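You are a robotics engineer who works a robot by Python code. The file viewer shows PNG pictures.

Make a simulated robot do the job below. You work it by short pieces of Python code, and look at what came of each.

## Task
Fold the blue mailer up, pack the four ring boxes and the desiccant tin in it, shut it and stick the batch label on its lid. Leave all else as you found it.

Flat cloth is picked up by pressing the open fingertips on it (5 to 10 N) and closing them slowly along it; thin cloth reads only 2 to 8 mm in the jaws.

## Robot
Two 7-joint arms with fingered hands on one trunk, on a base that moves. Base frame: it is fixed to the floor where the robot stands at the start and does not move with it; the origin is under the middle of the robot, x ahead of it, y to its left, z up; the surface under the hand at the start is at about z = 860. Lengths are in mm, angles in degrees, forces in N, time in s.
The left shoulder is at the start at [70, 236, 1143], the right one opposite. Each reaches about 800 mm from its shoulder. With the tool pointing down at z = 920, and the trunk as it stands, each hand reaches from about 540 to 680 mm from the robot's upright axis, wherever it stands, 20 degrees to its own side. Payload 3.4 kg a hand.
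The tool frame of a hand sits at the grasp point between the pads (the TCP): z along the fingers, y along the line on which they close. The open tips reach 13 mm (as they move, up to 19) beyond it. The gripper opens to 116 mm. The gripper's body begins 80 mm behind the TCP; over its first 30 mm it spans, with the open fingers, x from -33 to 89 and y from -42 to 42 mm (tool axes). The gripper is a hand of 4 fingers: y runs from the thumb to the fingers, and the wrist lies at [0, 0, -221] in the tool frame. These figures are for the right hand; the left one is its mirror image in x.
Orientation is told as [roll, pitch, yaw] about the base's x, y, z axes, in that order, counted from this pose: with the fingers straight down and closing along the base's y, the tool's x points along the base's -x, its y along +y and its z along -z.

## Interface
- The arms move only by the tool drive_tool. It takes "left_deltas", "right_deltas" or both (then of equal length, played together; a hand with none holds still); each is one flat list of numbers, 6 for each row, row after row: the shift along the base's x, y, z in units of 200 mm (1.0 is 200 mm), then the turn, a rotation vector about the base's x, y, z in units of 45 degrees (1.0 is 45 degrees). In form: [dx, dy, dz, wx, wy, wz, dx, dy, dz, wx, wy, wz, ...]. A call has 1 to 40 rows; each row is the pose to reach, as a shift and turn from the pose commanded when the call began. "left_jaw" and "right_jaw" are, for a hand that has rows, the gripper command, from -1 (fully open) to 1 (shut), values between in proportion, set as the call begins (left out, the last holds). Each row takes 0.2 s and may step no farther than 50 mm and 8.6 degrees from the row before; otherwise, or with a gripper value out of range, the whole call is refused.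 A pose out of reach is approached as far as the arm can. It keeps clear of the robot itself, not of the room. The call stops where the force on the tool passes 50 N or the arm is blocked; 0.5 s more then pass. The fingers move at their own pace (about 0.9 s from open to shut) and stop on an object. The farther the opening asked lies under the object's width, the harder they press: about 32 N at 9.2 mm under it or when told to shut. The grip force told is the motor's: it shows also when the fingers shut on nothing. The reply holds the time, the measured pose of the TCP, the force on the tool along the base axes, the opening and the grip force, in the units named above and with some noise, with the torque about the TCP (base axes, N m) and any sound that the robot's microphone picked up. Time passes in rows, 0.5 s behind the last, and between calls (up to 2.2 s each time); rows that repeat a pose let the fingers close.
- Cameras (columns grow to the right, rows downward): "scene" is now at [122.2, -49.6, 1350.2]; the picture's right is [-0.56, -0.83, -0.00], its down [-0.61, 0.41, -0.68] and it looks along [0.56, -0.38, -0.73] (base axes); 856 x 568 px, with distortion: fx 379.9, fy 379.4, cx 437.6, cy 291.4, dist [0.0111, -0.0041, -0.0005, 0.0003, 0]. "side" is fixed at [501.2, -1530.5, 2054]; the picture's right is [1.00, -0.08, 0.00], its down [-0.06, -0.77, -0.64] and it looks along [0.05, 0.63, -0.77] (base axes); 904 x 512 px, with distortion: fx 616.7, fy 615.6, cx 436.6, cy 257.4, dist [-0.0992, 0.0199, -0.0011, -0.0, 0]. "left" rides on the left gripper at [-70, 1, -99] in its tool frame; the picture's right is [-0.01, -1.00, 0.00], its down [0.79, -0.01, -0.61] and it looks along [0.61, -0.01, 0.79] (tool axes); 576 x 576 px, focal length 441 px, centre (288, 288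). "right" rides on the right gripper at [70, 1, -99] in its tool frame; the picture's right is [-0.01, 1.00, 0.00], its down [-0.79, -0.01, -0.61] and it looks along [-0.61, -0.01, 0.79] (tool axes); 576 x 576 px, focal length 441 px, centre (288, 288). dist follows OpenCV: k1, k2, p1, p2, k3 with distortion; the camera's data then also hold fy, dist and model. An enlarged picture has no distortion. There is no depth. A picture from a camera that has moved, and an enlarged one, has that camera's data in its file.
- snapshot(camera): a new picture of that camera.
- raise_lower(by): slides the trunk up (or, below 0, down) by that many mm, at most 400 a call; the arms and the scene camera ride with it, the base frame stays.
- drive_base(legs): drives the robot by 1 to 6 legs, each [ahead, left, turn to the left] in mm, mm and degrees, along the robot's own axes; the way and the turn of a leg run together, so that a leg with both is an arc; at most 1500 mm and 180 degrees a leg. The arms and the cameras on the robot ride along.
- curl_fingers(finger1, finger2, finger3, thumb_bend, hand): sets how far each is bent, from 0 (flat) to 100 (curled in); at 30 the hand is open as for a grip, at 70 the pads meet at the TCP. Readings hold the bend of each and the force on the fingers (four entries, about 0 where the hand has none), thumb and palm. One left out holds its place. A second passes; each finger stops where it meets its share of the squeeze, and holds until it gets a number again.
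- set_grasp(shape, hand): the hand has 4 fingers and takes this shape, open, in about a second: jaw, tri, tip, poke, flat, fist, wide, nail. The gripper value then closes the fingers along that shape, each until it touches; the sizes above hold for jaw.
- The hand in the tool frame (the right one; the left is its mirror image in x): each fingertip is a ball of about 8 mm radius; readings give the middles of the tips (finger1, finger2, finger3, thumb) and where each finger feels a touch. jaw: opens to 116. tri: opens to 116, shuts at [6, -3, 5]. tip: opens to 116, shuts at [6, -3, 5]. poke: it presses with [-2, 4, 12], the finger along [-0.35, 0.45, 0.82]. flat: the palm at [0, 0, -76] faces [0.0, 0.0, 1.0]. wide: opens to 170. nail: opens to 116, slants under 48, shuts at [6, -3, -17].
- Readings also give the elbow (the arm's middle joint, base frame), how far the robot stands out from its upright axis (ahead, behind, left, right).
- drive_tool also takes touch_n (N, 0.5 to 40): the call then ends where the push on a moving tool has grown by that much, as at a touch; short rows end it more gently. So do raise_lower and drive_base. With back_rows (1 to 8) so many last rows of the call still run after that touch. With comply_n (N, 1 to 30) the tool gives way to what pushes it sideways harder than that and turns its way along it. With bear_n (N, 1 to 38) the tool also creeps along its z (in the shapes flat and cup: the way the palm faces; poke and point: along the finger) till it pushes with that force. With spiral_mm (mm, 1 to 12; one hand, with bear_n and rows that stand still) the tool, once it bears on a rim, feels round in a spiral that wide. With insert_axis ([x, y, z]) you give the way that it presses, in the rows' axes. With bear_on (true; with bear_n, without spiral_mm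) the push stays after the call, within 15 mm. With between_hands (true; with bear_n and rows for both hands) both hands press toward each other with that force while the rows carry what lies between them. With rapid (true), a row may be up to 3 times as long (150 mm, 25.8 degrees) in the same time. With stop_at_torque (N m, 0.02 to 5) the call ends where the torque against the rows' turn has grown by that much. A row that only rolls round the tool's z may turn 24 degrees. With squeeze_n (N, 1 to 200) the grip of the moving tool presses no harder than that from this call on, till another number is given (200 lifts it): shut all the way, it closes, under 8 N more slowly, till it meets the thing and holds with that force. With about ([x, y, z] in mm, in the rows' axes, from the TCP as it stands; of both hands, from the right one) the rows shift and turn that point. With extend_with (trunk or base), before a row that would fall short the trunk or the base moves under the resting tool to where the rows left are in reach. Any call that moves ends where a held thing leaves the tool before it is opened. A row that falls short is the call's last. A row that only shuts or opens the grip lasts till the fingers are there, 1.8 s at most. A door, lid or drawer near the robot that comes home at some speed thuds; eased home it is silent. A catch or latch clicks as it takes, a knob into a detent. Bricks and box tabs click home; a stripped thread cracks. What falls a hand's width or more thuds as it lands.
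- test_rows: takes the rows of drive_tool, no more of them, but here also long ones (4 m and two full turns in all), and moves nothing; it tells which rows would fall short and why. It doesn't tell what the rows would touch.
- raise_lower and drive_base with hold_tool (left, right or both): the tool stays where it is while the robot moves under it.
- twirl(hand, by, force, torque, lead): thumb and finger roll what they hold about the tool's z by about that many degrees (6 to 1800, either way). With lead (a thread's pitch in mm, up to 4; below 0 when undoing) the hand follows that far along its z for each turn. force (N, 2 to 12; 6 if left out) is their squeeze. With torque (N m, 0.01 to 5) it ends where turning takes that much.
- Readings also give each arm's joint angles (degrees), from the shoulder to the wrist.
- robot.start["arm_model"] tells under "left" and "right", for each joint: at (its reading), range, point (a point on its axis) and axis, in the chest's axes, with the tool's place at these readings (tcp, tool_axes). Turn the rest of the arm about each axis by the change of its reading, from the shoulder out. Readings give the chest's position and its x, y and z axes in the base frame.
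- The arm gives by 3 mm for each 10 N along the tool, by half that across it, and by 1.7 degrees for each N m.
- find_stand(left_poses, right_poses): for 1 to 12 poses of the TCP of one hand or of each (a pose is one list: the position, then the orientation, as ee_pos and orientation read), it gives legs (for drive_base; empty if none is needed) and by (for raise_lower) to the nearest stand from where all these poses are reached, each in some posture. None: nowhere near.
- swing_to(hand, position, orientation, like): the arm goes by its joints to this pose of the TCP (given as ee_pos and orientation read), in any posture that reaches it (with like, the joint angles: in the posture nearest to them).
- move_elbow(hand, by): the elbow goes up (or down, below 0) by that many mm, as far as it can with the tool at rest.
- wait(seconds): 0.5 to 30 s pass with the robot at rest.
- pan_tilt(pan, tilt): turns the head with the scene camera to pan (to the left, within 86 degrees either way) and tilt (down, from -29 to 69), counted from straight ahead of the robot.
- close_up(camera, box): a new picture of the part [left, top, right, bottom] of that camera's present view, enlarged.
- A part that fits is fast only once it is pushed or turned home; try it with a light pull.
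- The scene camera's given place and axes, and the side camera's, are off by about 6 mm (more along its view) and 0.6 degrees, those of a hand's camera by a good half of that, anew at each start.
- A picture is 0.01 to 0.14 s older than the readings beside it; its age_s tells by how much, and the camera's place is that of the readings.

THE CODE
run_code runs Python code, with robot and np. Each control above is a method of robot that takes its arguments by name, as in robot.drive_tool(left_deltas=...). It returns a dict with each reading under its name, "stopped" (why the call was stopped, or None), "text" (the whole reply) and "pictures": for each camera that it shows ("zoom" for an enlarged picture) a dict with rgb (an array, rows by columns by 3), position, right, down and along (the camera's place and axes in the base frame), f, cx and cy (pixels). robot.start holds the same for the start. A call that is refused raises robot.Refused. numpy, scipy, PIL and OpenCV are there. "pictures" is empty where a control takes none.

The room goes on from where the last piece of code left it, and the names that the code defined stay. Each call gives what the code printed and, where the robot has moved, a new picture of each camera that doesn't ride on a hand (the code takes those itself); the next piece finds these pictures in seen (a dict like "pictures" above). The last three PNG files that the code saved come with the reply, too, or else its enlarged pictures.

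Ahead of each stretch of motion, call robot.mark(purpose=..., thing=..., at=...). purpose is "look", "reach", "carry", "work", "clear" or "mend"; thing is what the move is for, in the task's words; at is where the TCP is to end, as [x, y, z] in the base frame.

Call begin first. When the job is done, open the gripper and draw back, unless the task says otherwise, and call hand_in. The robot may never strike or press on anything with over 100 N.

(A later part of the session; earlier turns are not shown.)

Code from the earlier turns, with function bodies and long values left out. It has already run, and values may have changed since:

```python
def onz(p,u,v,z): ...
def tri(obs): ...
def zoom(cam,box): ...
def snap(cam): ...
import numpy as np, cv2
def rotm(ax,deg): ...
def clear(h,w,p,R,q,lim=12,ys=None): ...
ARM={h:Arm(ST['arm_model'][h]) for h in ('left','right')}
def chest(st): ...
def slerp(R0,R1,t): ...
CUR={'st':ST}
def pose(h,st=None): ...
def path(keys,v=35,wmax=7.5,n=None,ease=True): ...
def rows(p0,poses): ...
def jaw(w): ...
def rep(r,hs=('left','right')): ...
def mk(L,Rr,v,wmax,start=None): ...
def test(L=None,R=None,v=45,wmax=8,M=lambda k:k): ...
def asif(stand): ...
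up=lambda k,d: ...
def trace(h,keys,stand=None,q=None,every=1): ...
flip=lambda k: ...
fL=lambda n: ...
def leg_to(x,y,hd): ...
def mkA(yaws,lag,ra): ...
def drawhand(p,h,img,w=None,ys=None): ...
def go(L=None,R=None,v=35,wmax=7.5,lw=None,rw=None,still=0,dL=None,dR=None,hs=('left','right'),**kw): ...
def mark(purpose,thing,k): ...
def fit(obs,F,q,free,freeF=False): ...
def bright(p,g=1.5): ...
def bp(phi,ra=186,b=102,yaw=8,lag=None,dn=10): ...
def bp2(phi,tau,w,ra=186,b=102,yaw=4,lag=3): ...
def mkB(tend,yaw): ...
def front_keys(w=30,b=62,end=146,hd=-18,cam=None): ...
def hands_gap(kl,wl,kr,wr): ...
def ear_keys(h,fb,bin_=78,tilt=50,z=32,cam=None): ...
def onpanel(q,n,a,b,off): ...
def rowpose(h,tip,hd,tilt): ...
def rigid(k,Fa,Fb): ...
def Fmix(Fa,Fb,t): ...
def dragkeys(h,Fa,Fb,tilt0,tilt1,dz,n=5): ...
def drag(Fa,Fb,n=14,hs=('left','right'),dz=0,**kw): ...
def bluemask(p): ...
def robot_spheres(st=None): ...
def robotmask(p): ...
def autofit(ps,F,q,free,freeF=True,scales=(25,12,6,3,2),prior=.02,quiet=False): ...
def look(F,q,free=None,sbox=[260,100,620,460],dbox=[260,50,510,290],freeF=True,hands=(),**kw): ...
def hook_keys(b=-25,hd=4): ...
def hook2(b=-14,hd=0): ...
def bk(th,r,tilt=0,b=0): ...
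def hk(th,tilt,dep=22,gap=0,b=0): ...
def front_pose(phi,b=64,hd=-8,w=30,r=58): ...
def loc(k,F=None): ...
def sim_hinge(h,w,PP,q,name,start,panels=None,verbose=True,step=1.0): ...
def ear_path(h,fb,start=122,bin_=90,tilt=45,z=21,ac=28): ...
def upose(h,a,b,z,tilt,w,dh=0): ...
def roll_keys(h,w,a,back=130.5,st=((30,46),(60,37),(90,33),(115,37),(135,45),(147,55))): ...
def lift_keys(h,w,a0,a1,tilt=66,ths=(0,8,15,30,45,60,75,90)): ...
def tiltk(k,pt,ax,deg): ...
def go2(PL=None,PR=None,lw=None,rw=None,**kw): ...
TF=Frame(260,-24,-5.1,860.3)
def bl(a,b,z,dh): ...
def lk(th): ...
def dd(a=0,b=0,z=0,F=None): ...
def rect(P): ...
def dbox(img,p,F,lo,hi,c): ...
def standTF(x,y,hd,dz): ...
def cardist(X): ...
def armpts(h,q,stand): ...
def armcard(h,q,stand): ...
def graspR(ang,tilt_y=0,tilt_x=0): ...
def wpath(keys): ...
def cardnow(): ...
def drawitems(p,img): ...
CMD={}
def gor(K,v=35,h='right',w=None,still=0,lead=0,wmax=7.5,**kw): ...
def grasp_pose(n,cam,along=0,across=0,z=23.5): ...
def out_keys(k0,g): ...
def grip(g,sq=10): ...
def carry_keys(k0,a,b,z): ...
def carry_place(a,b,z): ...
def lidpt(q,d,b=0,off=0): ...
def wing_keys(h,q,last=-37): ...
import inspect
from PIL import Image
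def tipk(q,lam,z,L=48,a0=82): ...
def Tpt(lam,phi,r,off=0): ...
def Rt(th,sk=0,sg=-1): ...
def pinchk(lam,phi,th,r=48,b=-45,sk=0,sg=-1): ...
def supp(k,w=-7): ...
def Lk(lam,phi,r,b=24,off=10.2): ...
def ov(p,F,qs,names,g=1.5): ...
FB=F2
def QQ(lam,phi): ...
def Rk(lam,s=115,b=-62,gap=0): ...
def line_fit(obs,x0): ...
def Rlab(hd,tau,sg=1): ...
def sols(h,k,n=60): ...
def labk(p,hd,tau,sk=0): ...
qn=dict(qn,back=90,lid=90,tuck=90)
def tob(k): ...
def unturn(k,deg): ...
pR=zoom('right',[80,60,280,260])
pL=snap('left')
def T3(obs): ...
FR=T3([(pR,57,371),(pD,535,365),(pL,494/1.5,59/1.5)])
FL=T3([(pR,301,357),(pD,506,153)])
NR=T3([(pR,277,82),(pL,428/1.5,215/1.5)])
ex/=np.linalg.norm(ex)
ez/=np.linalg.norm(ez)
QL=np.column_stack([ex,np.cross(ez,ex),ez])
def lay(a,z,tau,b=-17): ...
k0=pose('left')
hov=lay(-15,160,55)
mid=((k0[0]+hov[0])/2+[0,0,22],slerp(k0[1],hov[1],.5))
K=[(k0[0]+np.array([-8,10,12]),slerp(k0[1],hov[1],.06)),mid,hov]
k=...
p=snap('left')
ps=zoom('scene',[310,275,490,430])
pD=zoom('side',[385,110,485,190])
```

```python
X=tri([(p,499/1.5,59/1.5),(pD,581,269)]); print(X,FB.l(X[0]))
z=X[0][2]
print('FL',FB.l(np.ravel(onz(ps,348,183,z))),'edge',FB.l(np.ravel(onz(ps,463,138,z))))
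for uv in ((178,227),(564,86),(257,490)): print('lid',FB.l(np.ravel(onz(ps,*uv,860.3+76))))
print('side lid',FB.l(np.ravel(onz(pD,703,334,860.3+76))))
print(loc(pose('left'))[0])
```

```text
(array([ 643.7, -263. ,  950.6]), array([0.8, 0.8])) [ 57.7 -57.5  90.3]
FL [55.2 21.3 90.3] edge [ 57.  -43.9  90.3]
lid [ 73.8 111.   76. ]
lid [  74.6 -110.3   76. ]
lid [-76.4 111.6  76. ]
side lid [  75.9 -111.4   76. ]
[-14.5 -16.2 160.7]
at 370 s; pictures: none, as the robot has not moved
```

```python
def lay(a,z,tau,b=-16.5): return FB.w(np.array([a,b,z],float)),Rlab(FB.th-0.8,tau)@QL.T
K=[lay(-15.5,147,55),lay(-24,139,54),lay(-32,129,53),lay(-38.5,113,51),lay(-41,100,50)]
mark('carry','batch label: lay it on the lid',K[-1])
r=gor(K,v=8,h='left')
print(loc(pose('left'))[0])
p=snap('left'); Image.fromarray(bright(p,1.3)).resize((864,864),Image.BICUBIC).save('a.png')
ps=zoom('scene',[310,275,490,430]); Image.fromarray(bright(ps,1.1)).save('b.png')
pD=zoom('side',[385,110,485,190]); Image.fromarray(bright(pD,1.2)).save('c.png')
```

```text
11 rows t 372.4 err [ 0.6  0.  -0.7] F [0.1, 0.6, 0.3] w 0.1 ff [9.4, 8.3, 8.4, 0.0, 9.4] q [5, 7, -61, 94, -42, -88, 86]  []
[-40.5 -16.9  99.3]
at 372 s; pictures: scene, side, a.png, b.png, c.png
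```

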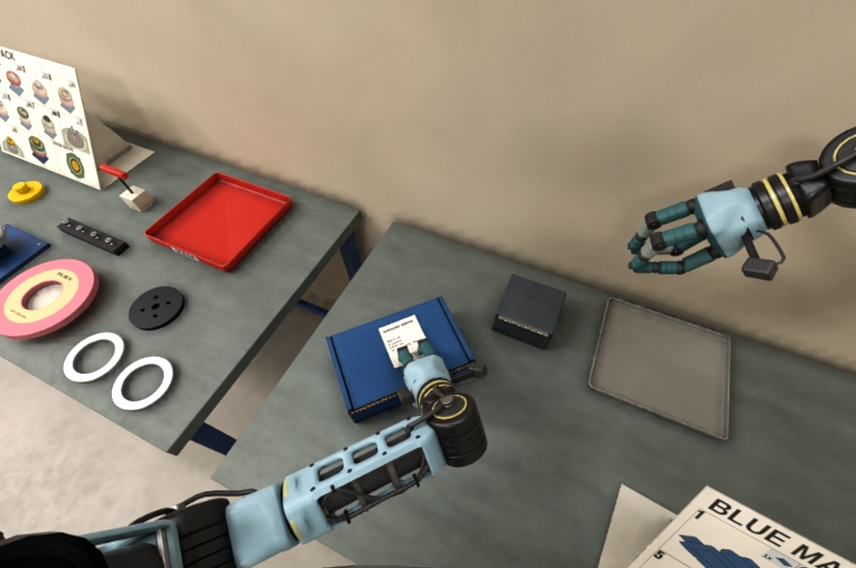

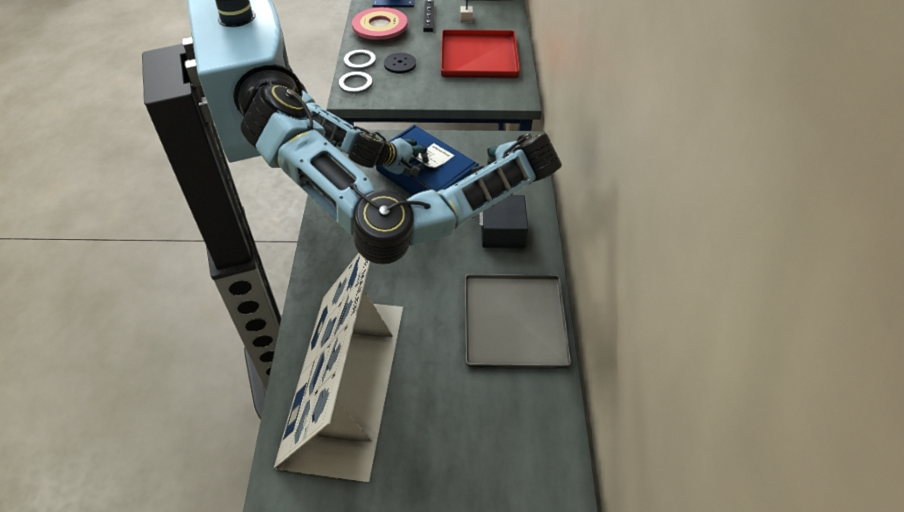

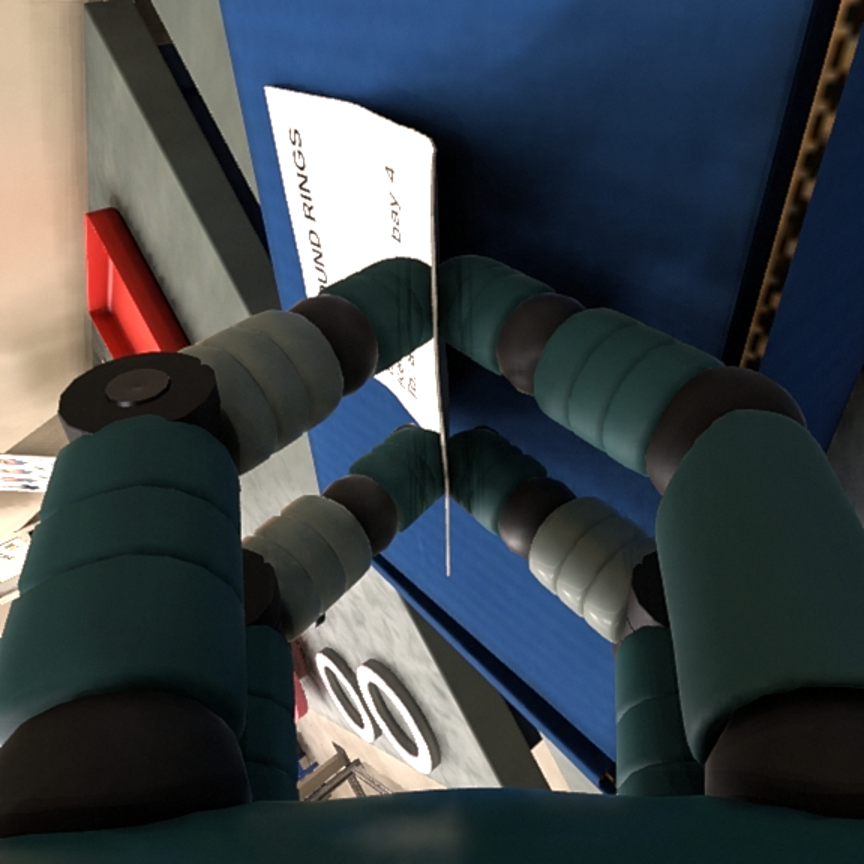

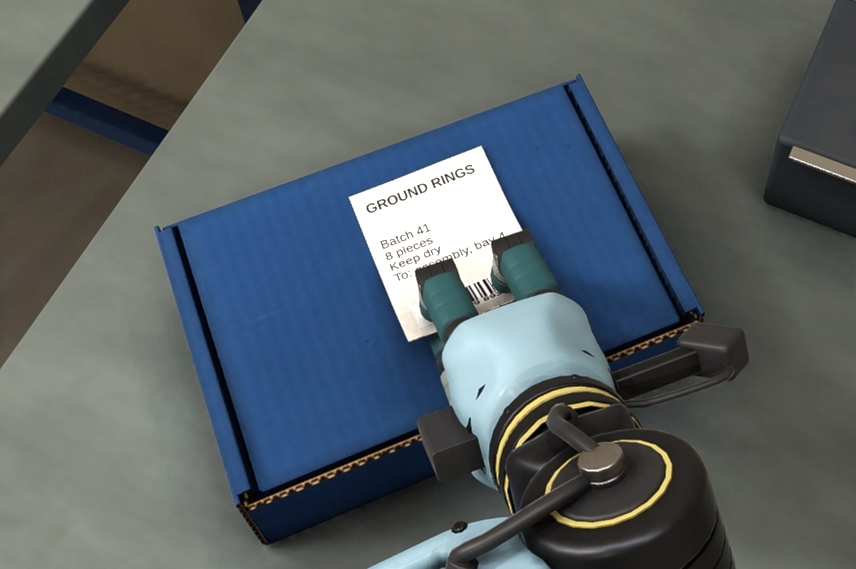

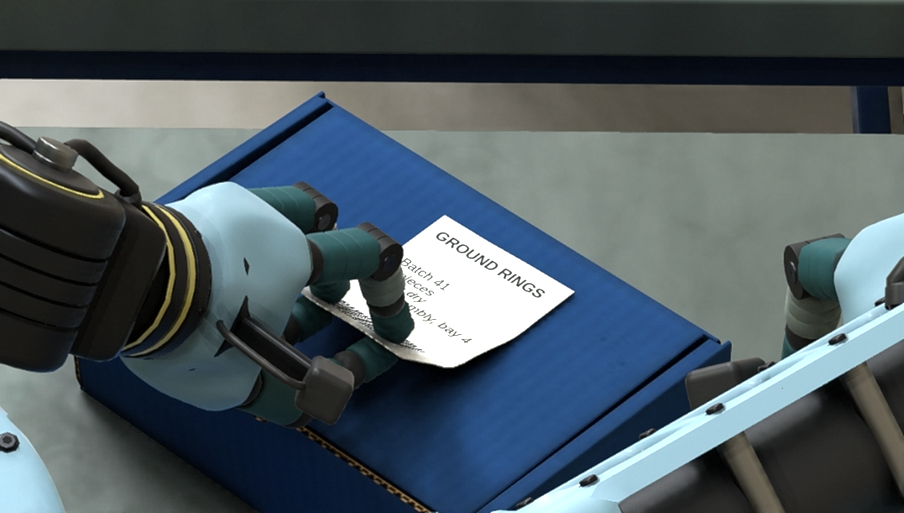

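```python
for uv in ((350,197),(483,146)): print('far',FB.l(np.ravel(onz(ps,*uv,860.3+76.5))))
K=[lay(-50,100.5,50),lay(-72,101,50)]
mark('clear','batch label',K[-1])
r=gor(K,v=7,h='left',w=8,lead=2)
print(loc(pose('left'))[0])
p=snap('left'); Image.fromarray(bright(p,1.2)).resize((864,864),Image.BICUBIC).save('a.png')
ps=zoom('scene',[310,275,490,430]); Image.fromarray(bright(ps,1.0)).save('b.png')
pD=zoom('side',[385,110,485,190]); Image.fromarray(bright(pD,1.1)).save('c.png')
```

```text
far [54.3 22.3 76.5]
far [ 55.6 -54.2  76.5]
8 rows t 375.3 err [ 0.3 -1.   0.2] F [0.4, -0.1, 1.3] w 5.7 ff [0.0, 0.1, 0.6, 0.0, 0.8] q [2, 6, -63, 95, -45, -90, 87]  []
[-72.4 -17.5 101.2]
at 375 s; pictures: scene, side, a.png, b.png, c.png
```

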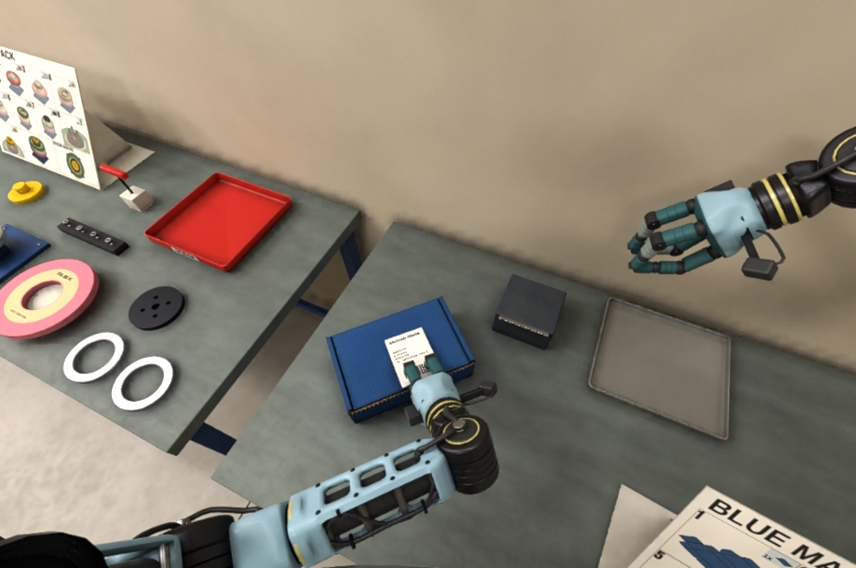

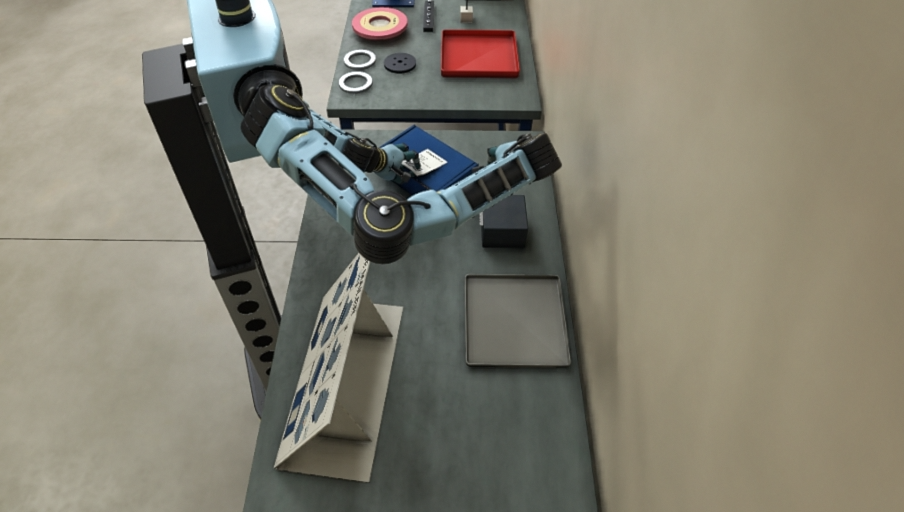

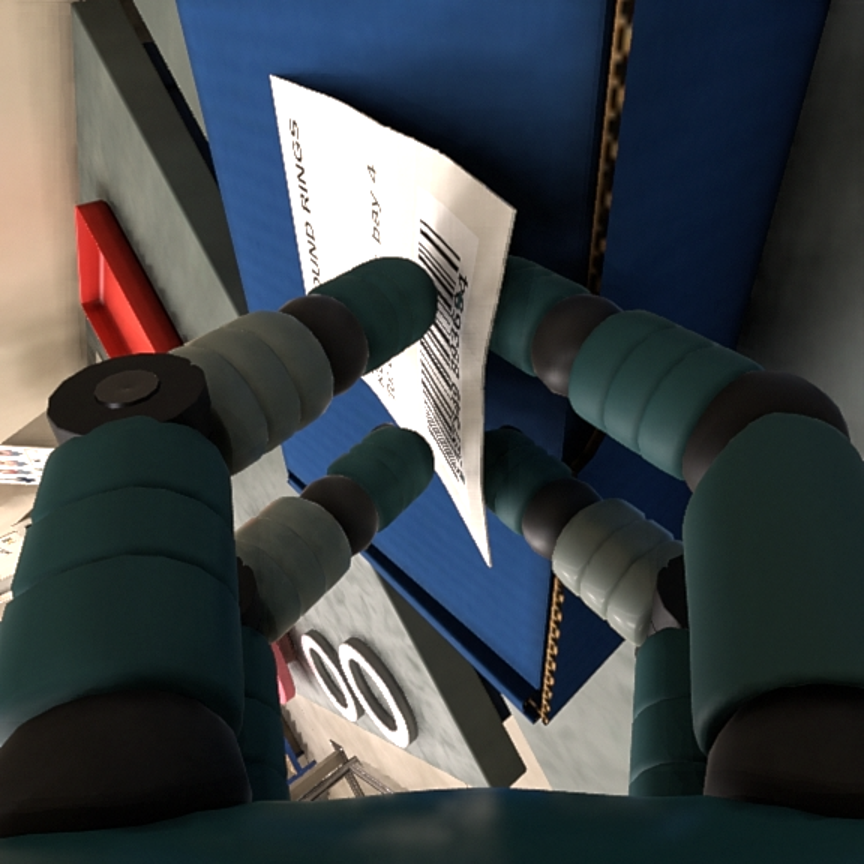

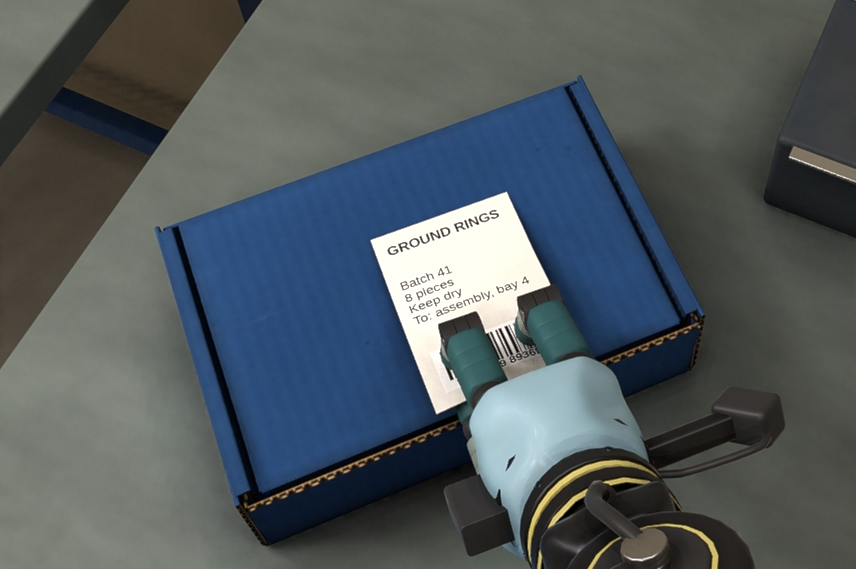

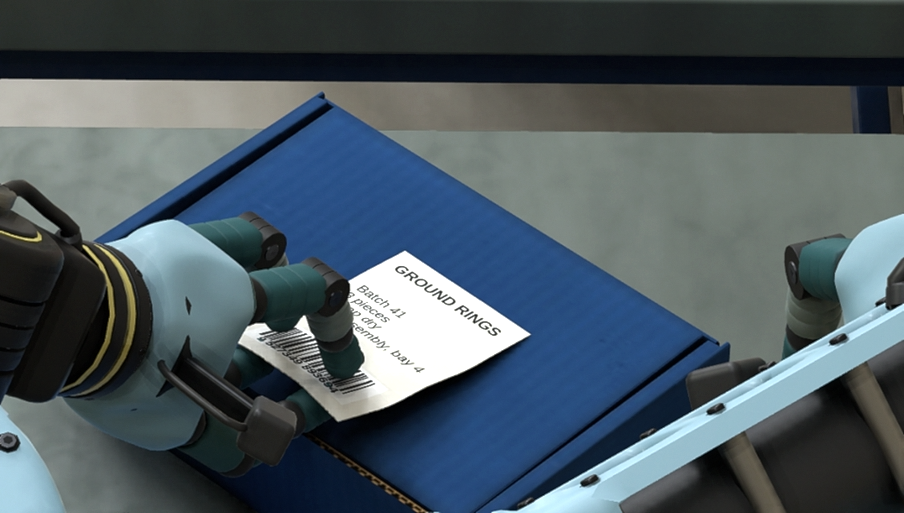

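```python
for uv in ((372,239),(507,193)): print('far',FB.l(np.ravel(onz(ps,*uv,860.3+77))))
for uv in ((405,251),(530,335)): print('far side',FB.l(np.ravel(onz(pD,*uv,860.3+77))))
print(tri([(p,271/1.5,75/1.5),(pD,530,335),(ps,507,193)]), FB.l(tri([(p,271/1.5,75/1.5),(pD,530,335),(ps,507,193)])[0]))
kl=loc(lay(-42,100.5,50))
for u,tau in ((70,42),(74,42),(66,42)):
  for b in (-36,-42):
    k=(FB.w(np.array([29,b,91.])),Rlab(FB.th+u,tau))
    print(u,b,hands_gap(kl,6,loc(k),0),clear('right',-7,*loc(k),qn,6))
k=(FB.w(np.array([29,-40,91.])),Rlab(FB.th+70,42)); pr=pose('right')
KR=[((pr[0]+k[0])/2+np.array([25,0,10]),slerp(pr[1],k[1],.5)),(k[0]+FB.R@np.array([6,-15,45]),k[1]),k]
test(R=KR); trace('right',KR)
for kk in path([pr]+KR,v=40): print(np.round(FB.l(kk[0])),hands_gap(kl,6,loc(kk),0))
```

```text
far [25.9 19.6 77. ]
far [ 23.3 -55.3  77. ]
far side [26.7 16.8 77. ]
far side [ 24.4 -59.1  77. ]
(array([ 620. , -284.2,  934.4]), array([1.3, 0.6, 1.7])) [ 26.  -57.2  74.1]
70 -36 (13, 'f1 prox', 'cam') {'lid': (0.3, 'f4 tip')}
70 -42 (19, 'f1 prox', 'cam') {'lid': (0.3, 'f4 tip')}
74 -36 (20, 'f1 prox', 'cam') {'lid': (0.3, 'f4 tip')}
74 -42 (25, 'cam', 'cam') {'lid': (0.3, 'f4 tip')}
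66 -36 (7, 'f1 prox', 'cam') {'lid': (0.3, 'f4 tip')}
66 -42 (12, 'f1 prox', 'cam') {'lid': (0.3, 'f4 tip')}
every row is in reach
right fingertips at the last pose, as now bent (base frame): [[590.0, -271.0, 952.0], [627.0, -261.0, 950.0], [630.0, -268.0, 943.0], [593.0, -277.0, 946.0]]
0 [ 57  43 -71  80 -72  62 109] err 0 marg 39 elbow [ 514.5 -784.1 1290.6]
1 [ 56  14 -80  59 -78  53 110] err 0 marg 37 elbow [ 519.9 -654.2 1255.3]
2 [ 52  10 -80  51 -78  50 104] err 0 marg 33 elbow [ 504.8 -634.3 1237.4]
[-107. -327.  313.] (234, 'cam', 'f1 tip')
[ -90. -306.  293.] (207, 'cam', 'f1 tip')
[ -73. -281.  273.] (178, 'cam', 'f1 tip')
[ -56. -256.  253.] (151, 'cam', 'f1 tip')
[ -40. -230.  234.] (128, 'cam', 'f1 tip')
[ -23. -203.  215.] (110, 'cam', 'f1 tip')
[  -8. -174.  200.] (100, 'cam', 'f1 tip')
[   7. -144.  188.] (87, 'f1 prox', 'f1 tip')
[  21. -112.  176.] (64, 'f1 prox', 'f1 tip')
[ 32. -81. 160.] (49, 'f1 prox', 'f1 tip')
[ 35. -55. 136.] (38, 'f1 dist', 'f4 tip')
[ 31. -43. 104.] (23, 'cam', 'cam')
[ 29. -40.  91.] (17, 'f1 prox', 'cam')
at 375 s; pictures: scene, side
```

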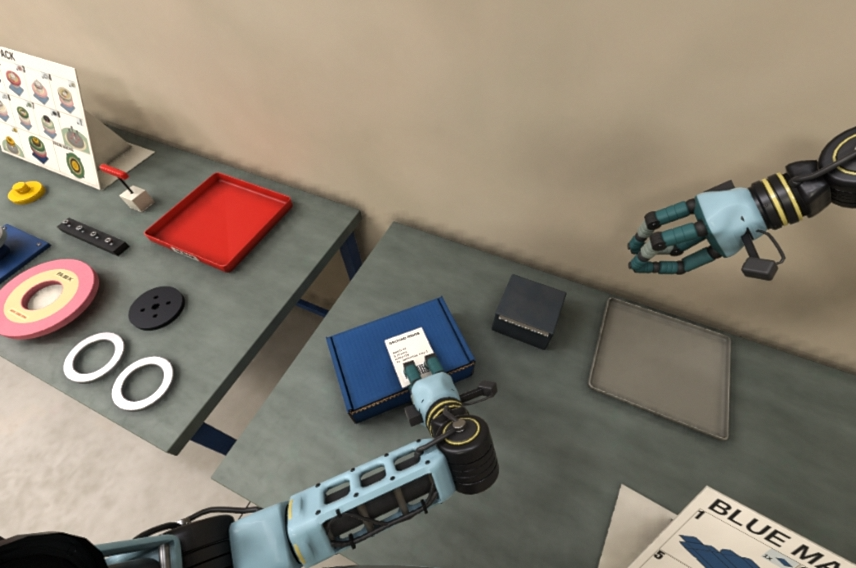

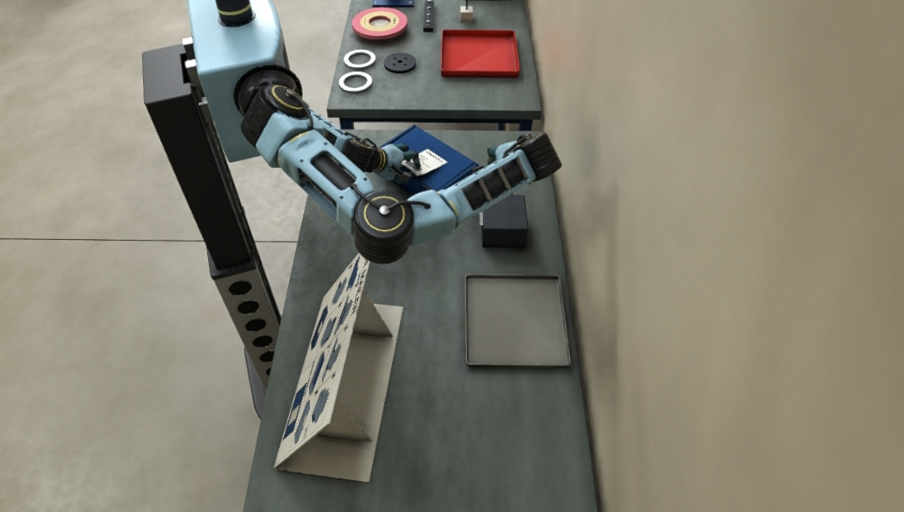

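```python
st=CUR['st']; c,Rc=chest(st); S2=(160.9-7.9,-464.4-0.4,15.2,260)
k=(FB.w(np.array([29,-38,91.])),Rlab(FB.th+73,42))
KR=[((pr[0]+k[0])/2+np.array([35,10,20]),slerp(pr[1],k[1],.5)),(k[0]+FB.R@np.array([6,-15,45]),k[1]),k]
def sols(h,k,q0,n=40):
    A=ARM[h]; rs=np.random.RandomState(1); out=[]
    for i in range(n):
        q=np.clip(np.array(q0)+rs.uniform(-1,1,7)*[30,20,45,10,30,10,30],A.rng[:,0]+5,A.rng[:,1]-5)
        q,e,er=A.ik(Rc.T@(k[0]-c),Rc.T@k[1],q,it=80)
        if e+er<1: out.append((Rc@A.fk(q)[2][3]+c,q,A.margin(q).min()))
    return sorted(out,key=lambda o:o[0][2])
print(cardnow())
for kk in KR:
    for e,q,m in sols('right',kk,[45,25,-60,60,-78,53,110])[::8]: print('  ',np.round(e),np.round(q).astype(int),round(m),armcard('right',q,S2))
    print()
test(R=KR)
```

```text
elbow [ 278. -833.  479.] card gap 170
170
   [ 496. -743. 1236.] [ 43  30 -41  76 -93  80 110] 35 56
   [ 510. -759. 1262.] [ 50  35 -55  76 -83  72 109] 43 87
   [ 517. -765. 1280.] [ 55  38 -63  76 -77  68 109] 47 106
   [ 524. -769. 1297.] [ 60  40 -72  76 -70  64 107] 51 124
   [ 530. -771. 1313.] [ 65  41 -80  76 -65  61 106] 54 140

   [ 486. -631. 1216.] [  44    7  -52   56 -103   68  106] 30 50
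   [ 504. -641. 1234.] [ 50  10 -65  56 -90  62 106] 33 67
   [ 512. -644. 1245.] [ 53  12 -73  56 -83  59 106] 35 79
   [ 519. -645. 1255.] [ 56  13 -78  56 -78  56 106] 36 90
   [ 525. -645. 1265.] [ 59  13 -85  56 -71  53 105] 36 102

   [ 474. -614. 1209.] [  42    3  -53   48 -102   64  100] 26 52
   [ 490. -621. 1222.] [ 47   6 -66  47 -90  58 100] 29 62
   [ 497. -623. 1231.] [ 50   7 -73  47 -83  56 100] 30 70
   [ 503. -624. 1238.] [ 52   7 -79  47 -78  53 100] 30 77
   [ 508. -624. 1245.] [ 55   8 -84  47 -71  51  99] 31 86

every row is in reach
right fingertips at the last pose, as now bent (base frame): [[588.0, -271.0, 952.0], [625.0, -259.0, 950.0], [628.0, -266.0, 943.0], [592.0, -277.0, 946.0]]
at 375 s; pictures: scene, side
```

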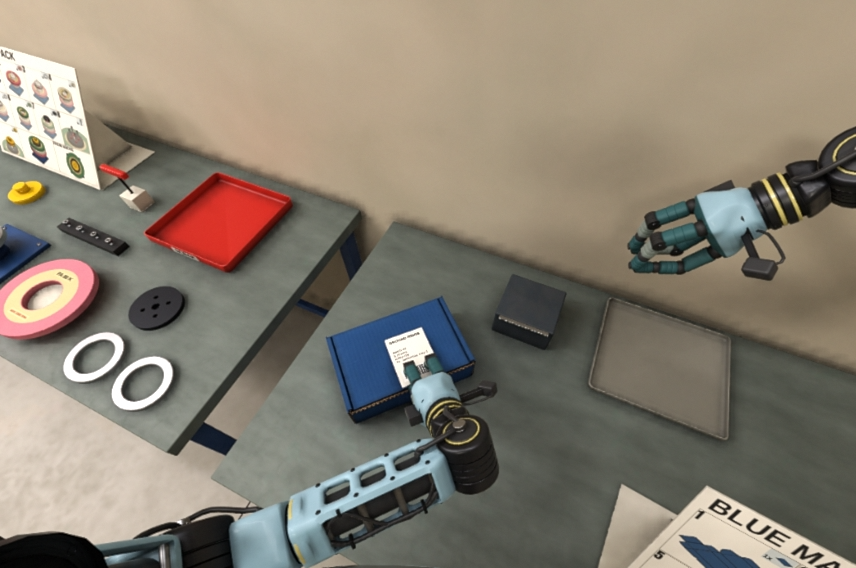

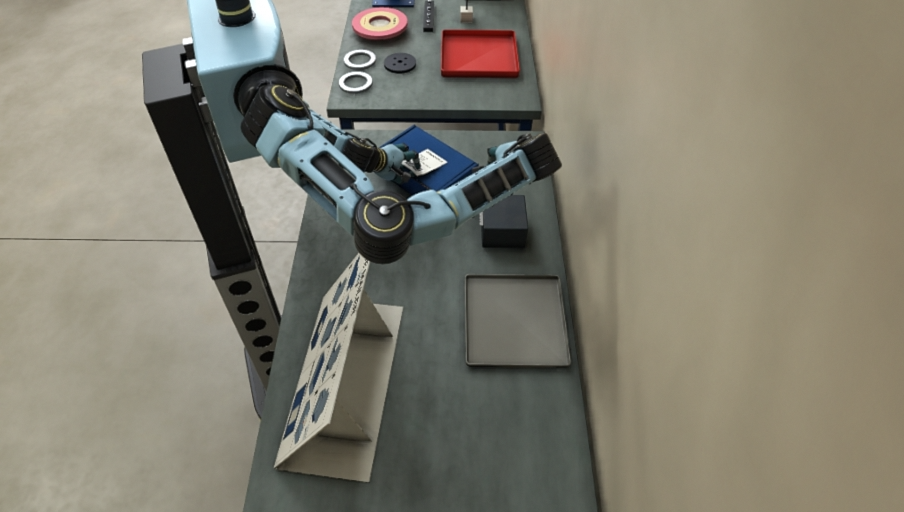

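```python
kR=k
kl=pose('left'); tgt=(kl[0]+FB.R@np.array([31.5,-0.7,0]),rotm((0,0,1),1.6)@kl[1])
PL=path([kl,tgt],n=7)
KR2=KR[:2]+[up(kR,16)]
PR=path([pose('right')]+KR2,v=36)
mark('mend','batch label: slide it back and pin its far end',PR[-1])
r=go2(PL,PR); CMD['left']=CMD['right']=None
print(loc(pose('left'))[0],loc(pose('right'))[0]); cardnow()
p=snap('left'); Image.fromarray(bright(p,1.2)).resize((864,864),Image.BICUBIC).save('a.png')
ps=zoom('scene',[310,275,490,430]); Image.fromarray(bright(ps,1.0)).save('b.png')
pR=snap('right'); Image.fromarray(bright(pR,1.1)).resize((864,864),Image.BICUBIC).save('c.png')
```

```text
rows 13
t 379.1 stopped: None
  left [543.4, -298.0, 961.3] [50.1, 2.4, -48.1] F [0.2, 0.5, -0.7] T [-0.01, 0.0, 0.02] w 5.4 g 0.1 ff [0.0, 0.0, 0.5, 0.0, 0.8, 0.0] q [5, 6, -60, 93, -43, -89, 85]
  right [607.6, -270.1, 967.8] [42.0, 0.1, 25.2] F [0.6, -0.6, 0.0] T [-0.03, 0.0, 0.03] w 0.6 g 32.4 ff [0.0, 0.0, 0.0, 0.1, 0.0, 0.0] q [50, 10, -73, 54, -85, 56, 105]
  > left_touch: [-, -, [19.8, -4.1, 1.0], [-19.9, -2.1, 2.2]]
  > left joints allow a turn about the tool's z of: [330.0, -90.0]
  > right joints allow a turn about the tool's z of: [70.0, -270.0]
  > stops so far: 1, the hardest at 53 N
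[-39.9 -15.8 101. ] [ 26.3 -38.4 107.5]
elbow [ 294. -590.  375.] card gap 133
at 379 s; pictures: scene, side, a.png, b.png, c.png
```

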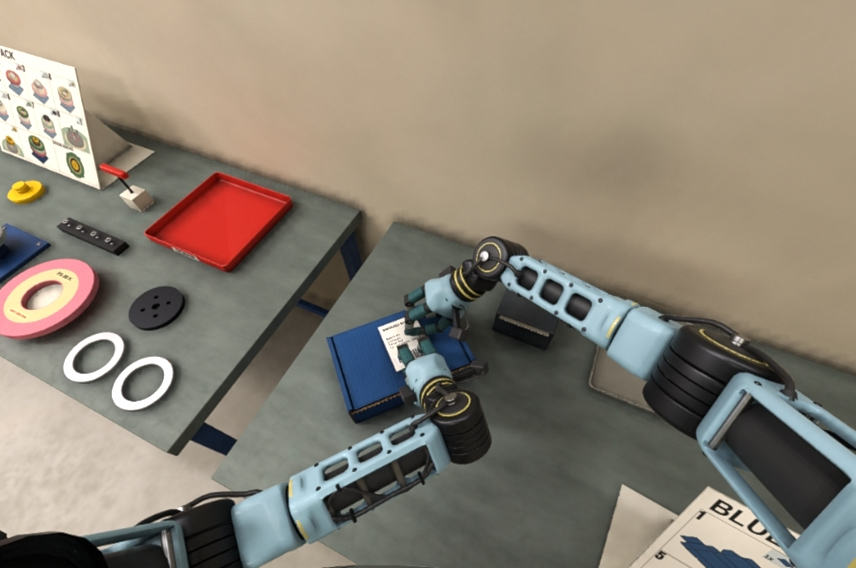

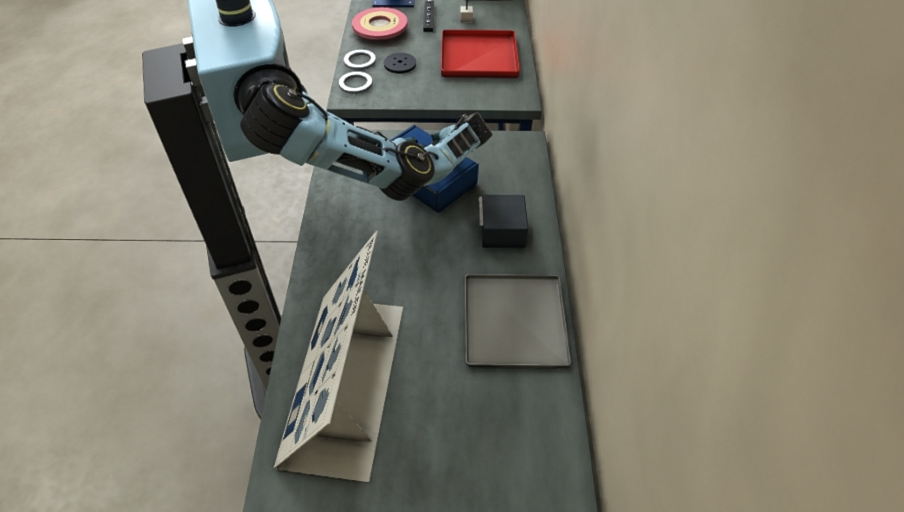

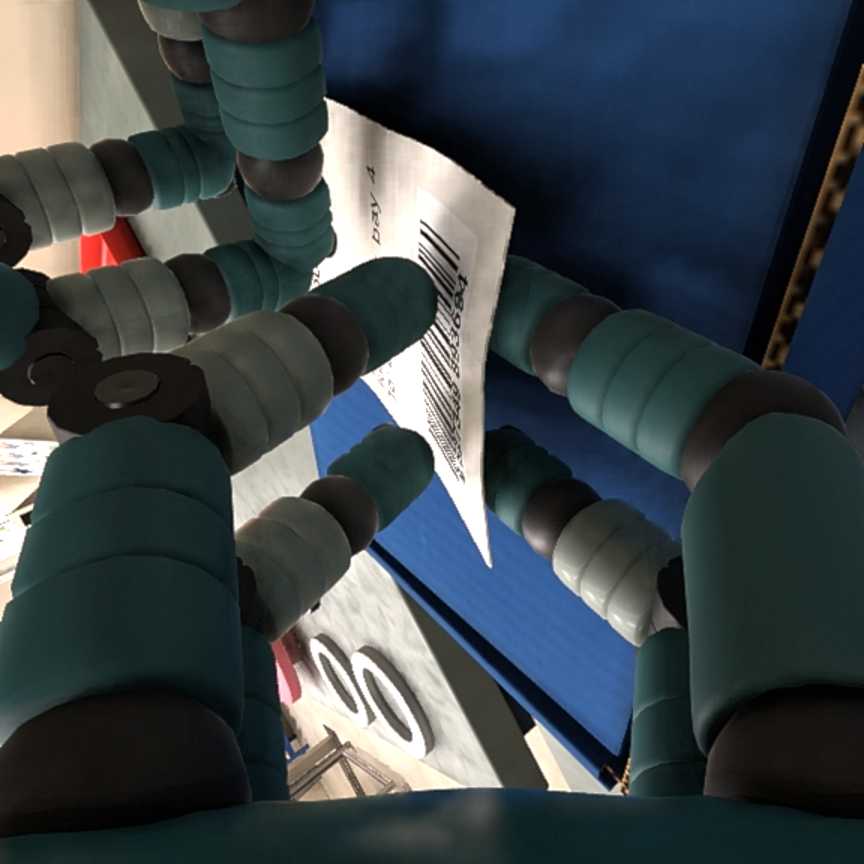

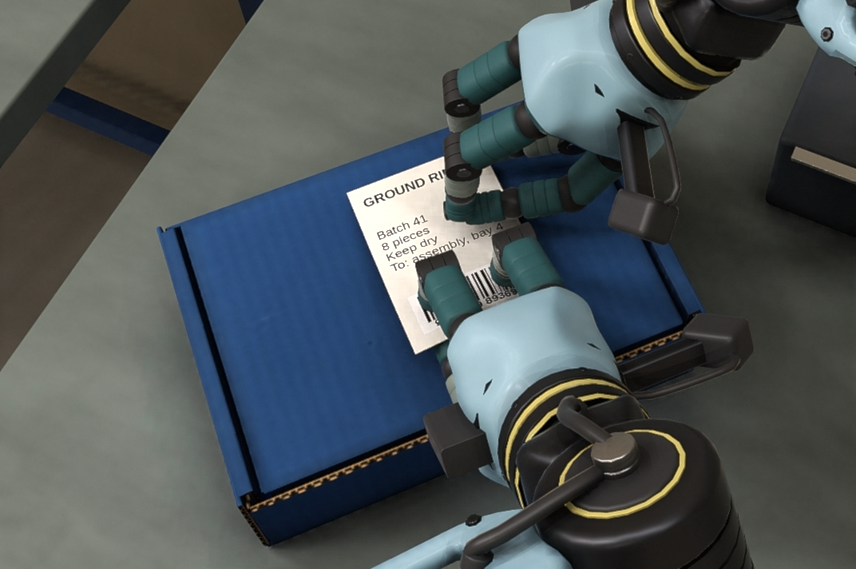

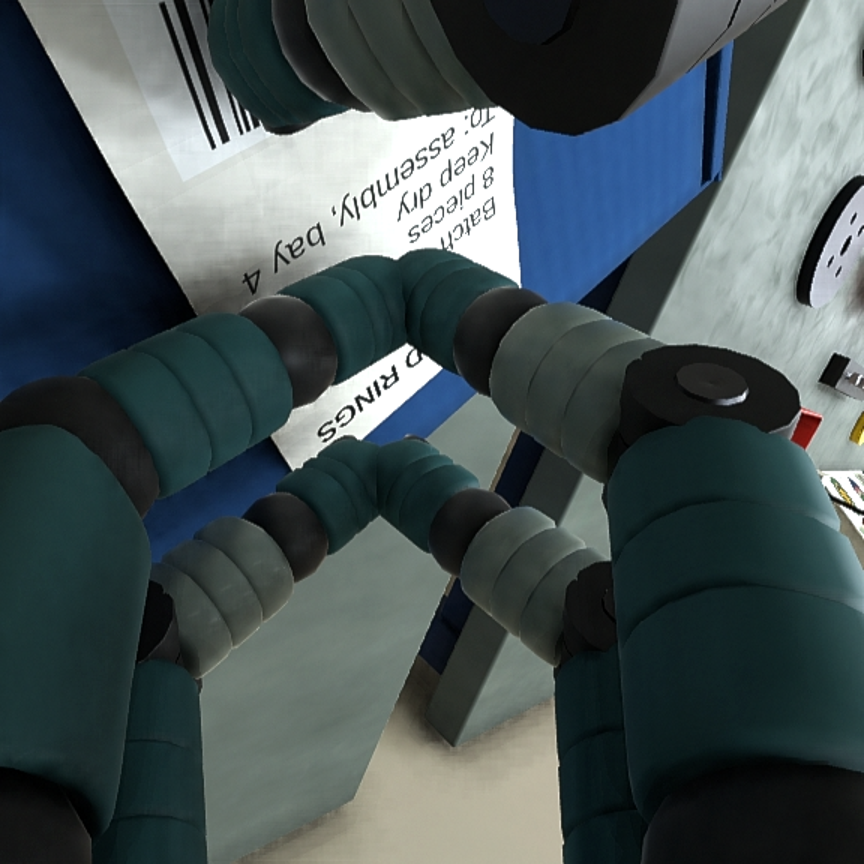

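```python
print('far',FB.l(np.ravel(onz(ps,347,193,860.3+77))),FB.l(np.ravel(onz(pR,292/1.5,471/1.5,860.3+77))))
pr=pose('right')
PR=[(pr[0]+FB.R@np.array(d),pr[1]) for d in ((2,1,-5),(3,1.5,-10),(3,1.5,-14),(3,1.5,-17),(3,1.5,-19.5),(3,1.5,-21.5))]
mark('work','batch label: press the far end',PR[-1])
r=go2(None,PR,touch_n=12)
print(loc(pose('right'))[0])
p=snap('left'); Image.fromarray(bright(p,1.2)).resize((864,864),Image.BICUBIC).save('a.png')
pR=snap('right'); Image.fromarray(bright(pR,1.1)).resize((864,864),Image.BICUBIC).save('c.png')
```

```text
far [57.7 23.9 77. ] [ 52.6 -53.7  77. ]
rows 6
t 380.8 stopped: None
  left [542.9, -298.2, 961.3] [50.3, 2.3, -48.2] F [0.5, 0.5, -0.4] T [0.01, -0.04, 0.04] w 5.3 g 0.1 ff [0.1, 0.0, 0.5, 0.0, 0.7, 0.0] q [5, 6, -60, 93, -43, -89, 86]
  right [609.3, -264.5, 952.3] [42.1, -0.2, 25.1] F [-0.6, -2.7, 10.8] T [0.0, -0.16, -0.06] w 0.7 g 32.2 ff [0.0, 0.1, 0.0, 0.0, 0.1, 0.1] q [50, 6, -73, 47, -84, 55, 100]
  > left_touch: [-, -, [19.3, -3.4, 2.4], [-20.6, -1.7, 3.1]]
  > right joints allow a turn about the tool's z of: [70.0, -270.0]
  > stops so far: 1, the hardest at 53 N
[ 31.3 -35.4  92. ]
at 381 s; pictures: scene, side, a.png, c.png
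```

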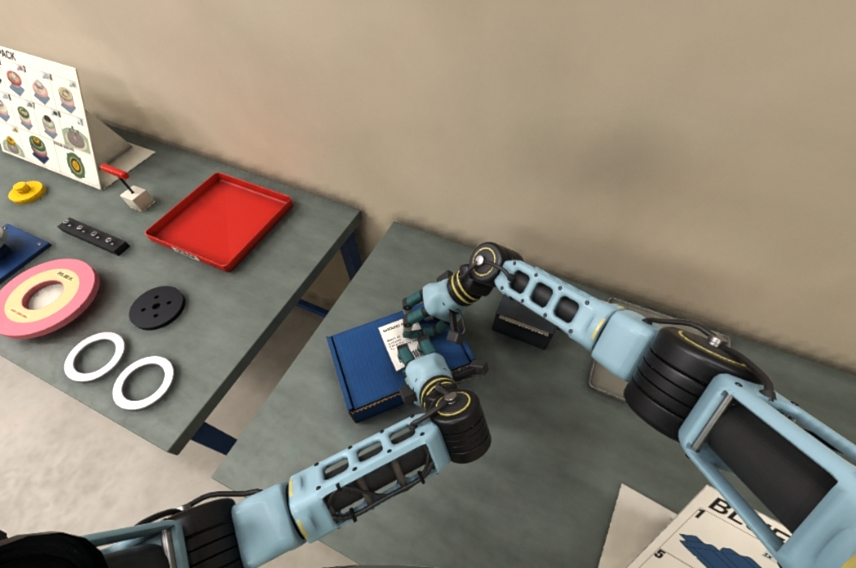

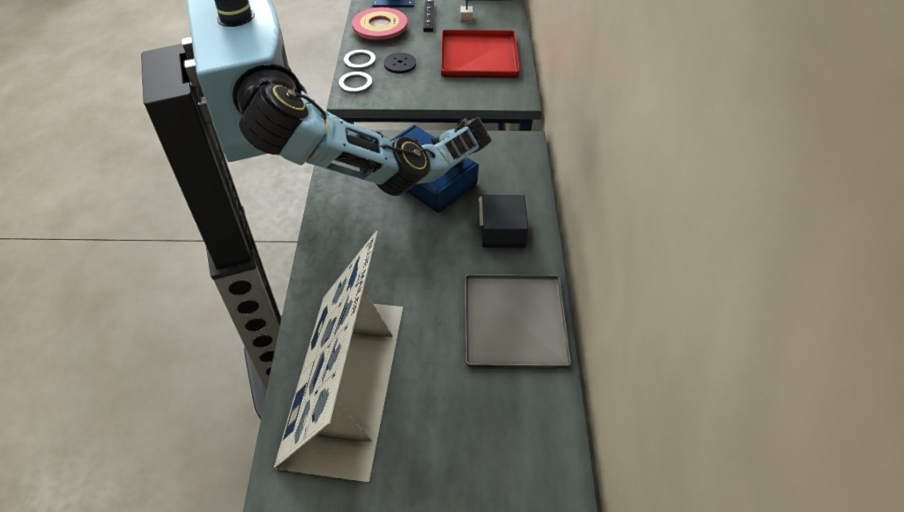

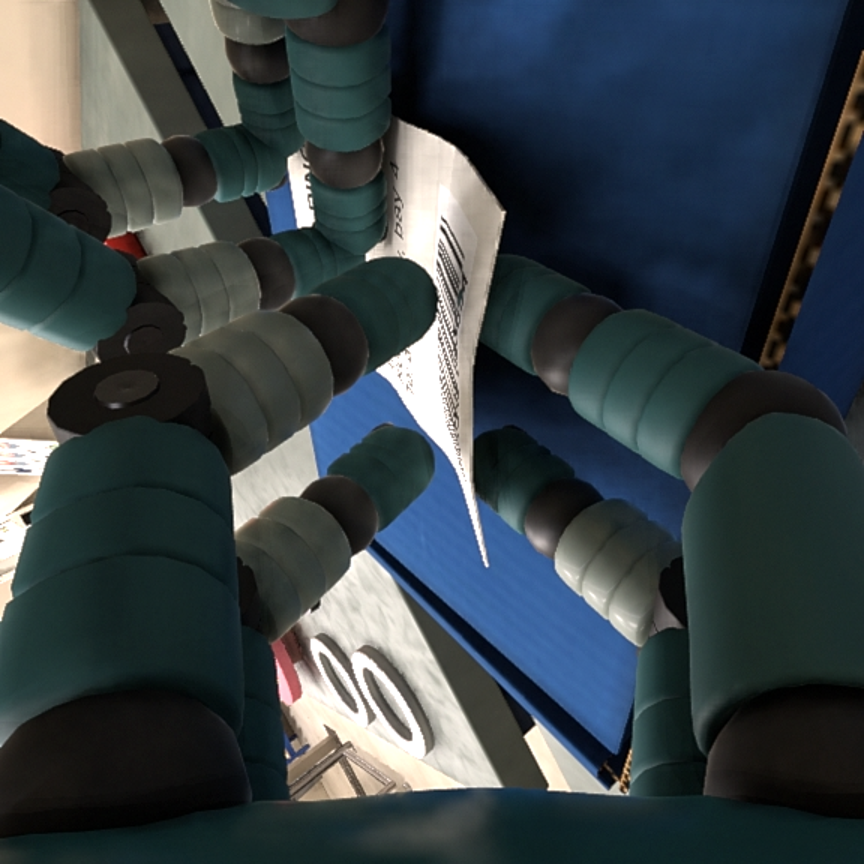

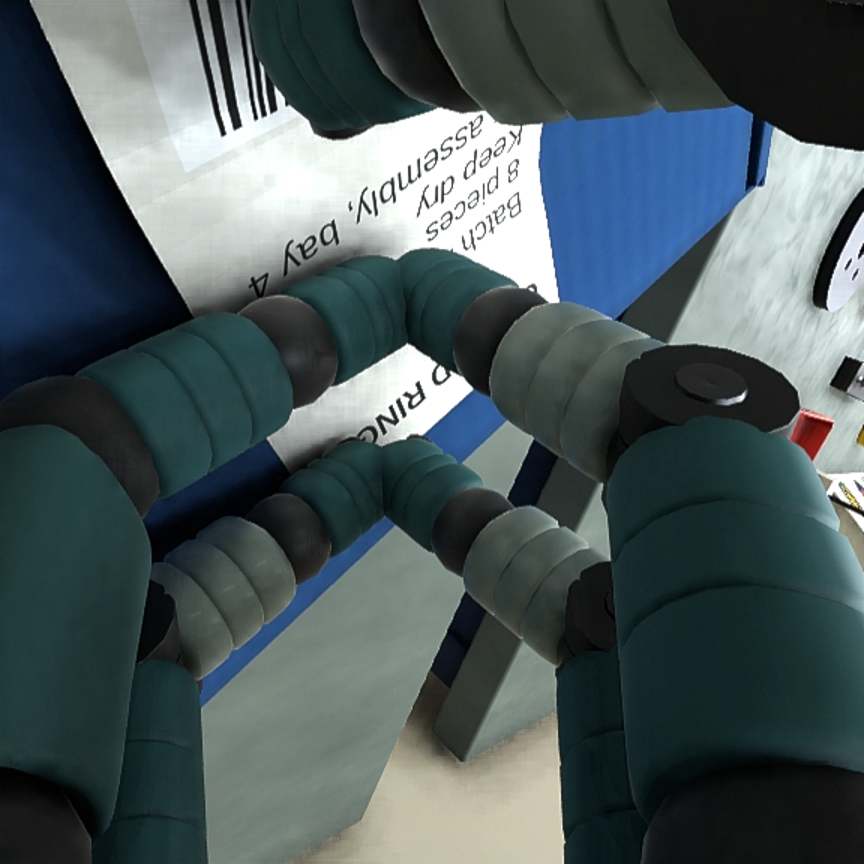

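```python
kl=pose('left')
K=[(kl[0]+FB.R@np.array(d),kl[1]) for d in ((-12,0,-0.5),(-36,0,0))]
mark('clear','batch label',K[-1])
r=gor(K,v=6,h='left',touch_n=10)
print(loc(pose('left'))[0],r['right_contact_force'],r.get('left_touch'))
p=snap('left'); Image.fromarray(bright(p,1.2)).resize((864,864),Image.BICUBIC).save('a.png')
ps=zoom('scene',[310,275,490,430]); Image.fromarray(bright(ps,1.0)).save('b.png')
pR=snap('right'); Image.fromarray(bright(pR,1.1)).resize((864,864),Image.BICUBIC).save('c.png')
```

```text
8 rows t 382.1 err [25.  21.7 -1.4] F [0.1, -0.1, -0.6] w 7.5 ff [0.0, 0.1, 0.0, 0.0, 0.0] q [5, 6, -60, 93, -43, -89, 86] STOP stopped in row 4 (left hand): the force on the tool changed by as much []
[-43.3 -16.4  99.6] [-0.4, 0.1, 0.9] None
at 382 s; pictures: scene, side, a.png, b.png, c.png
```

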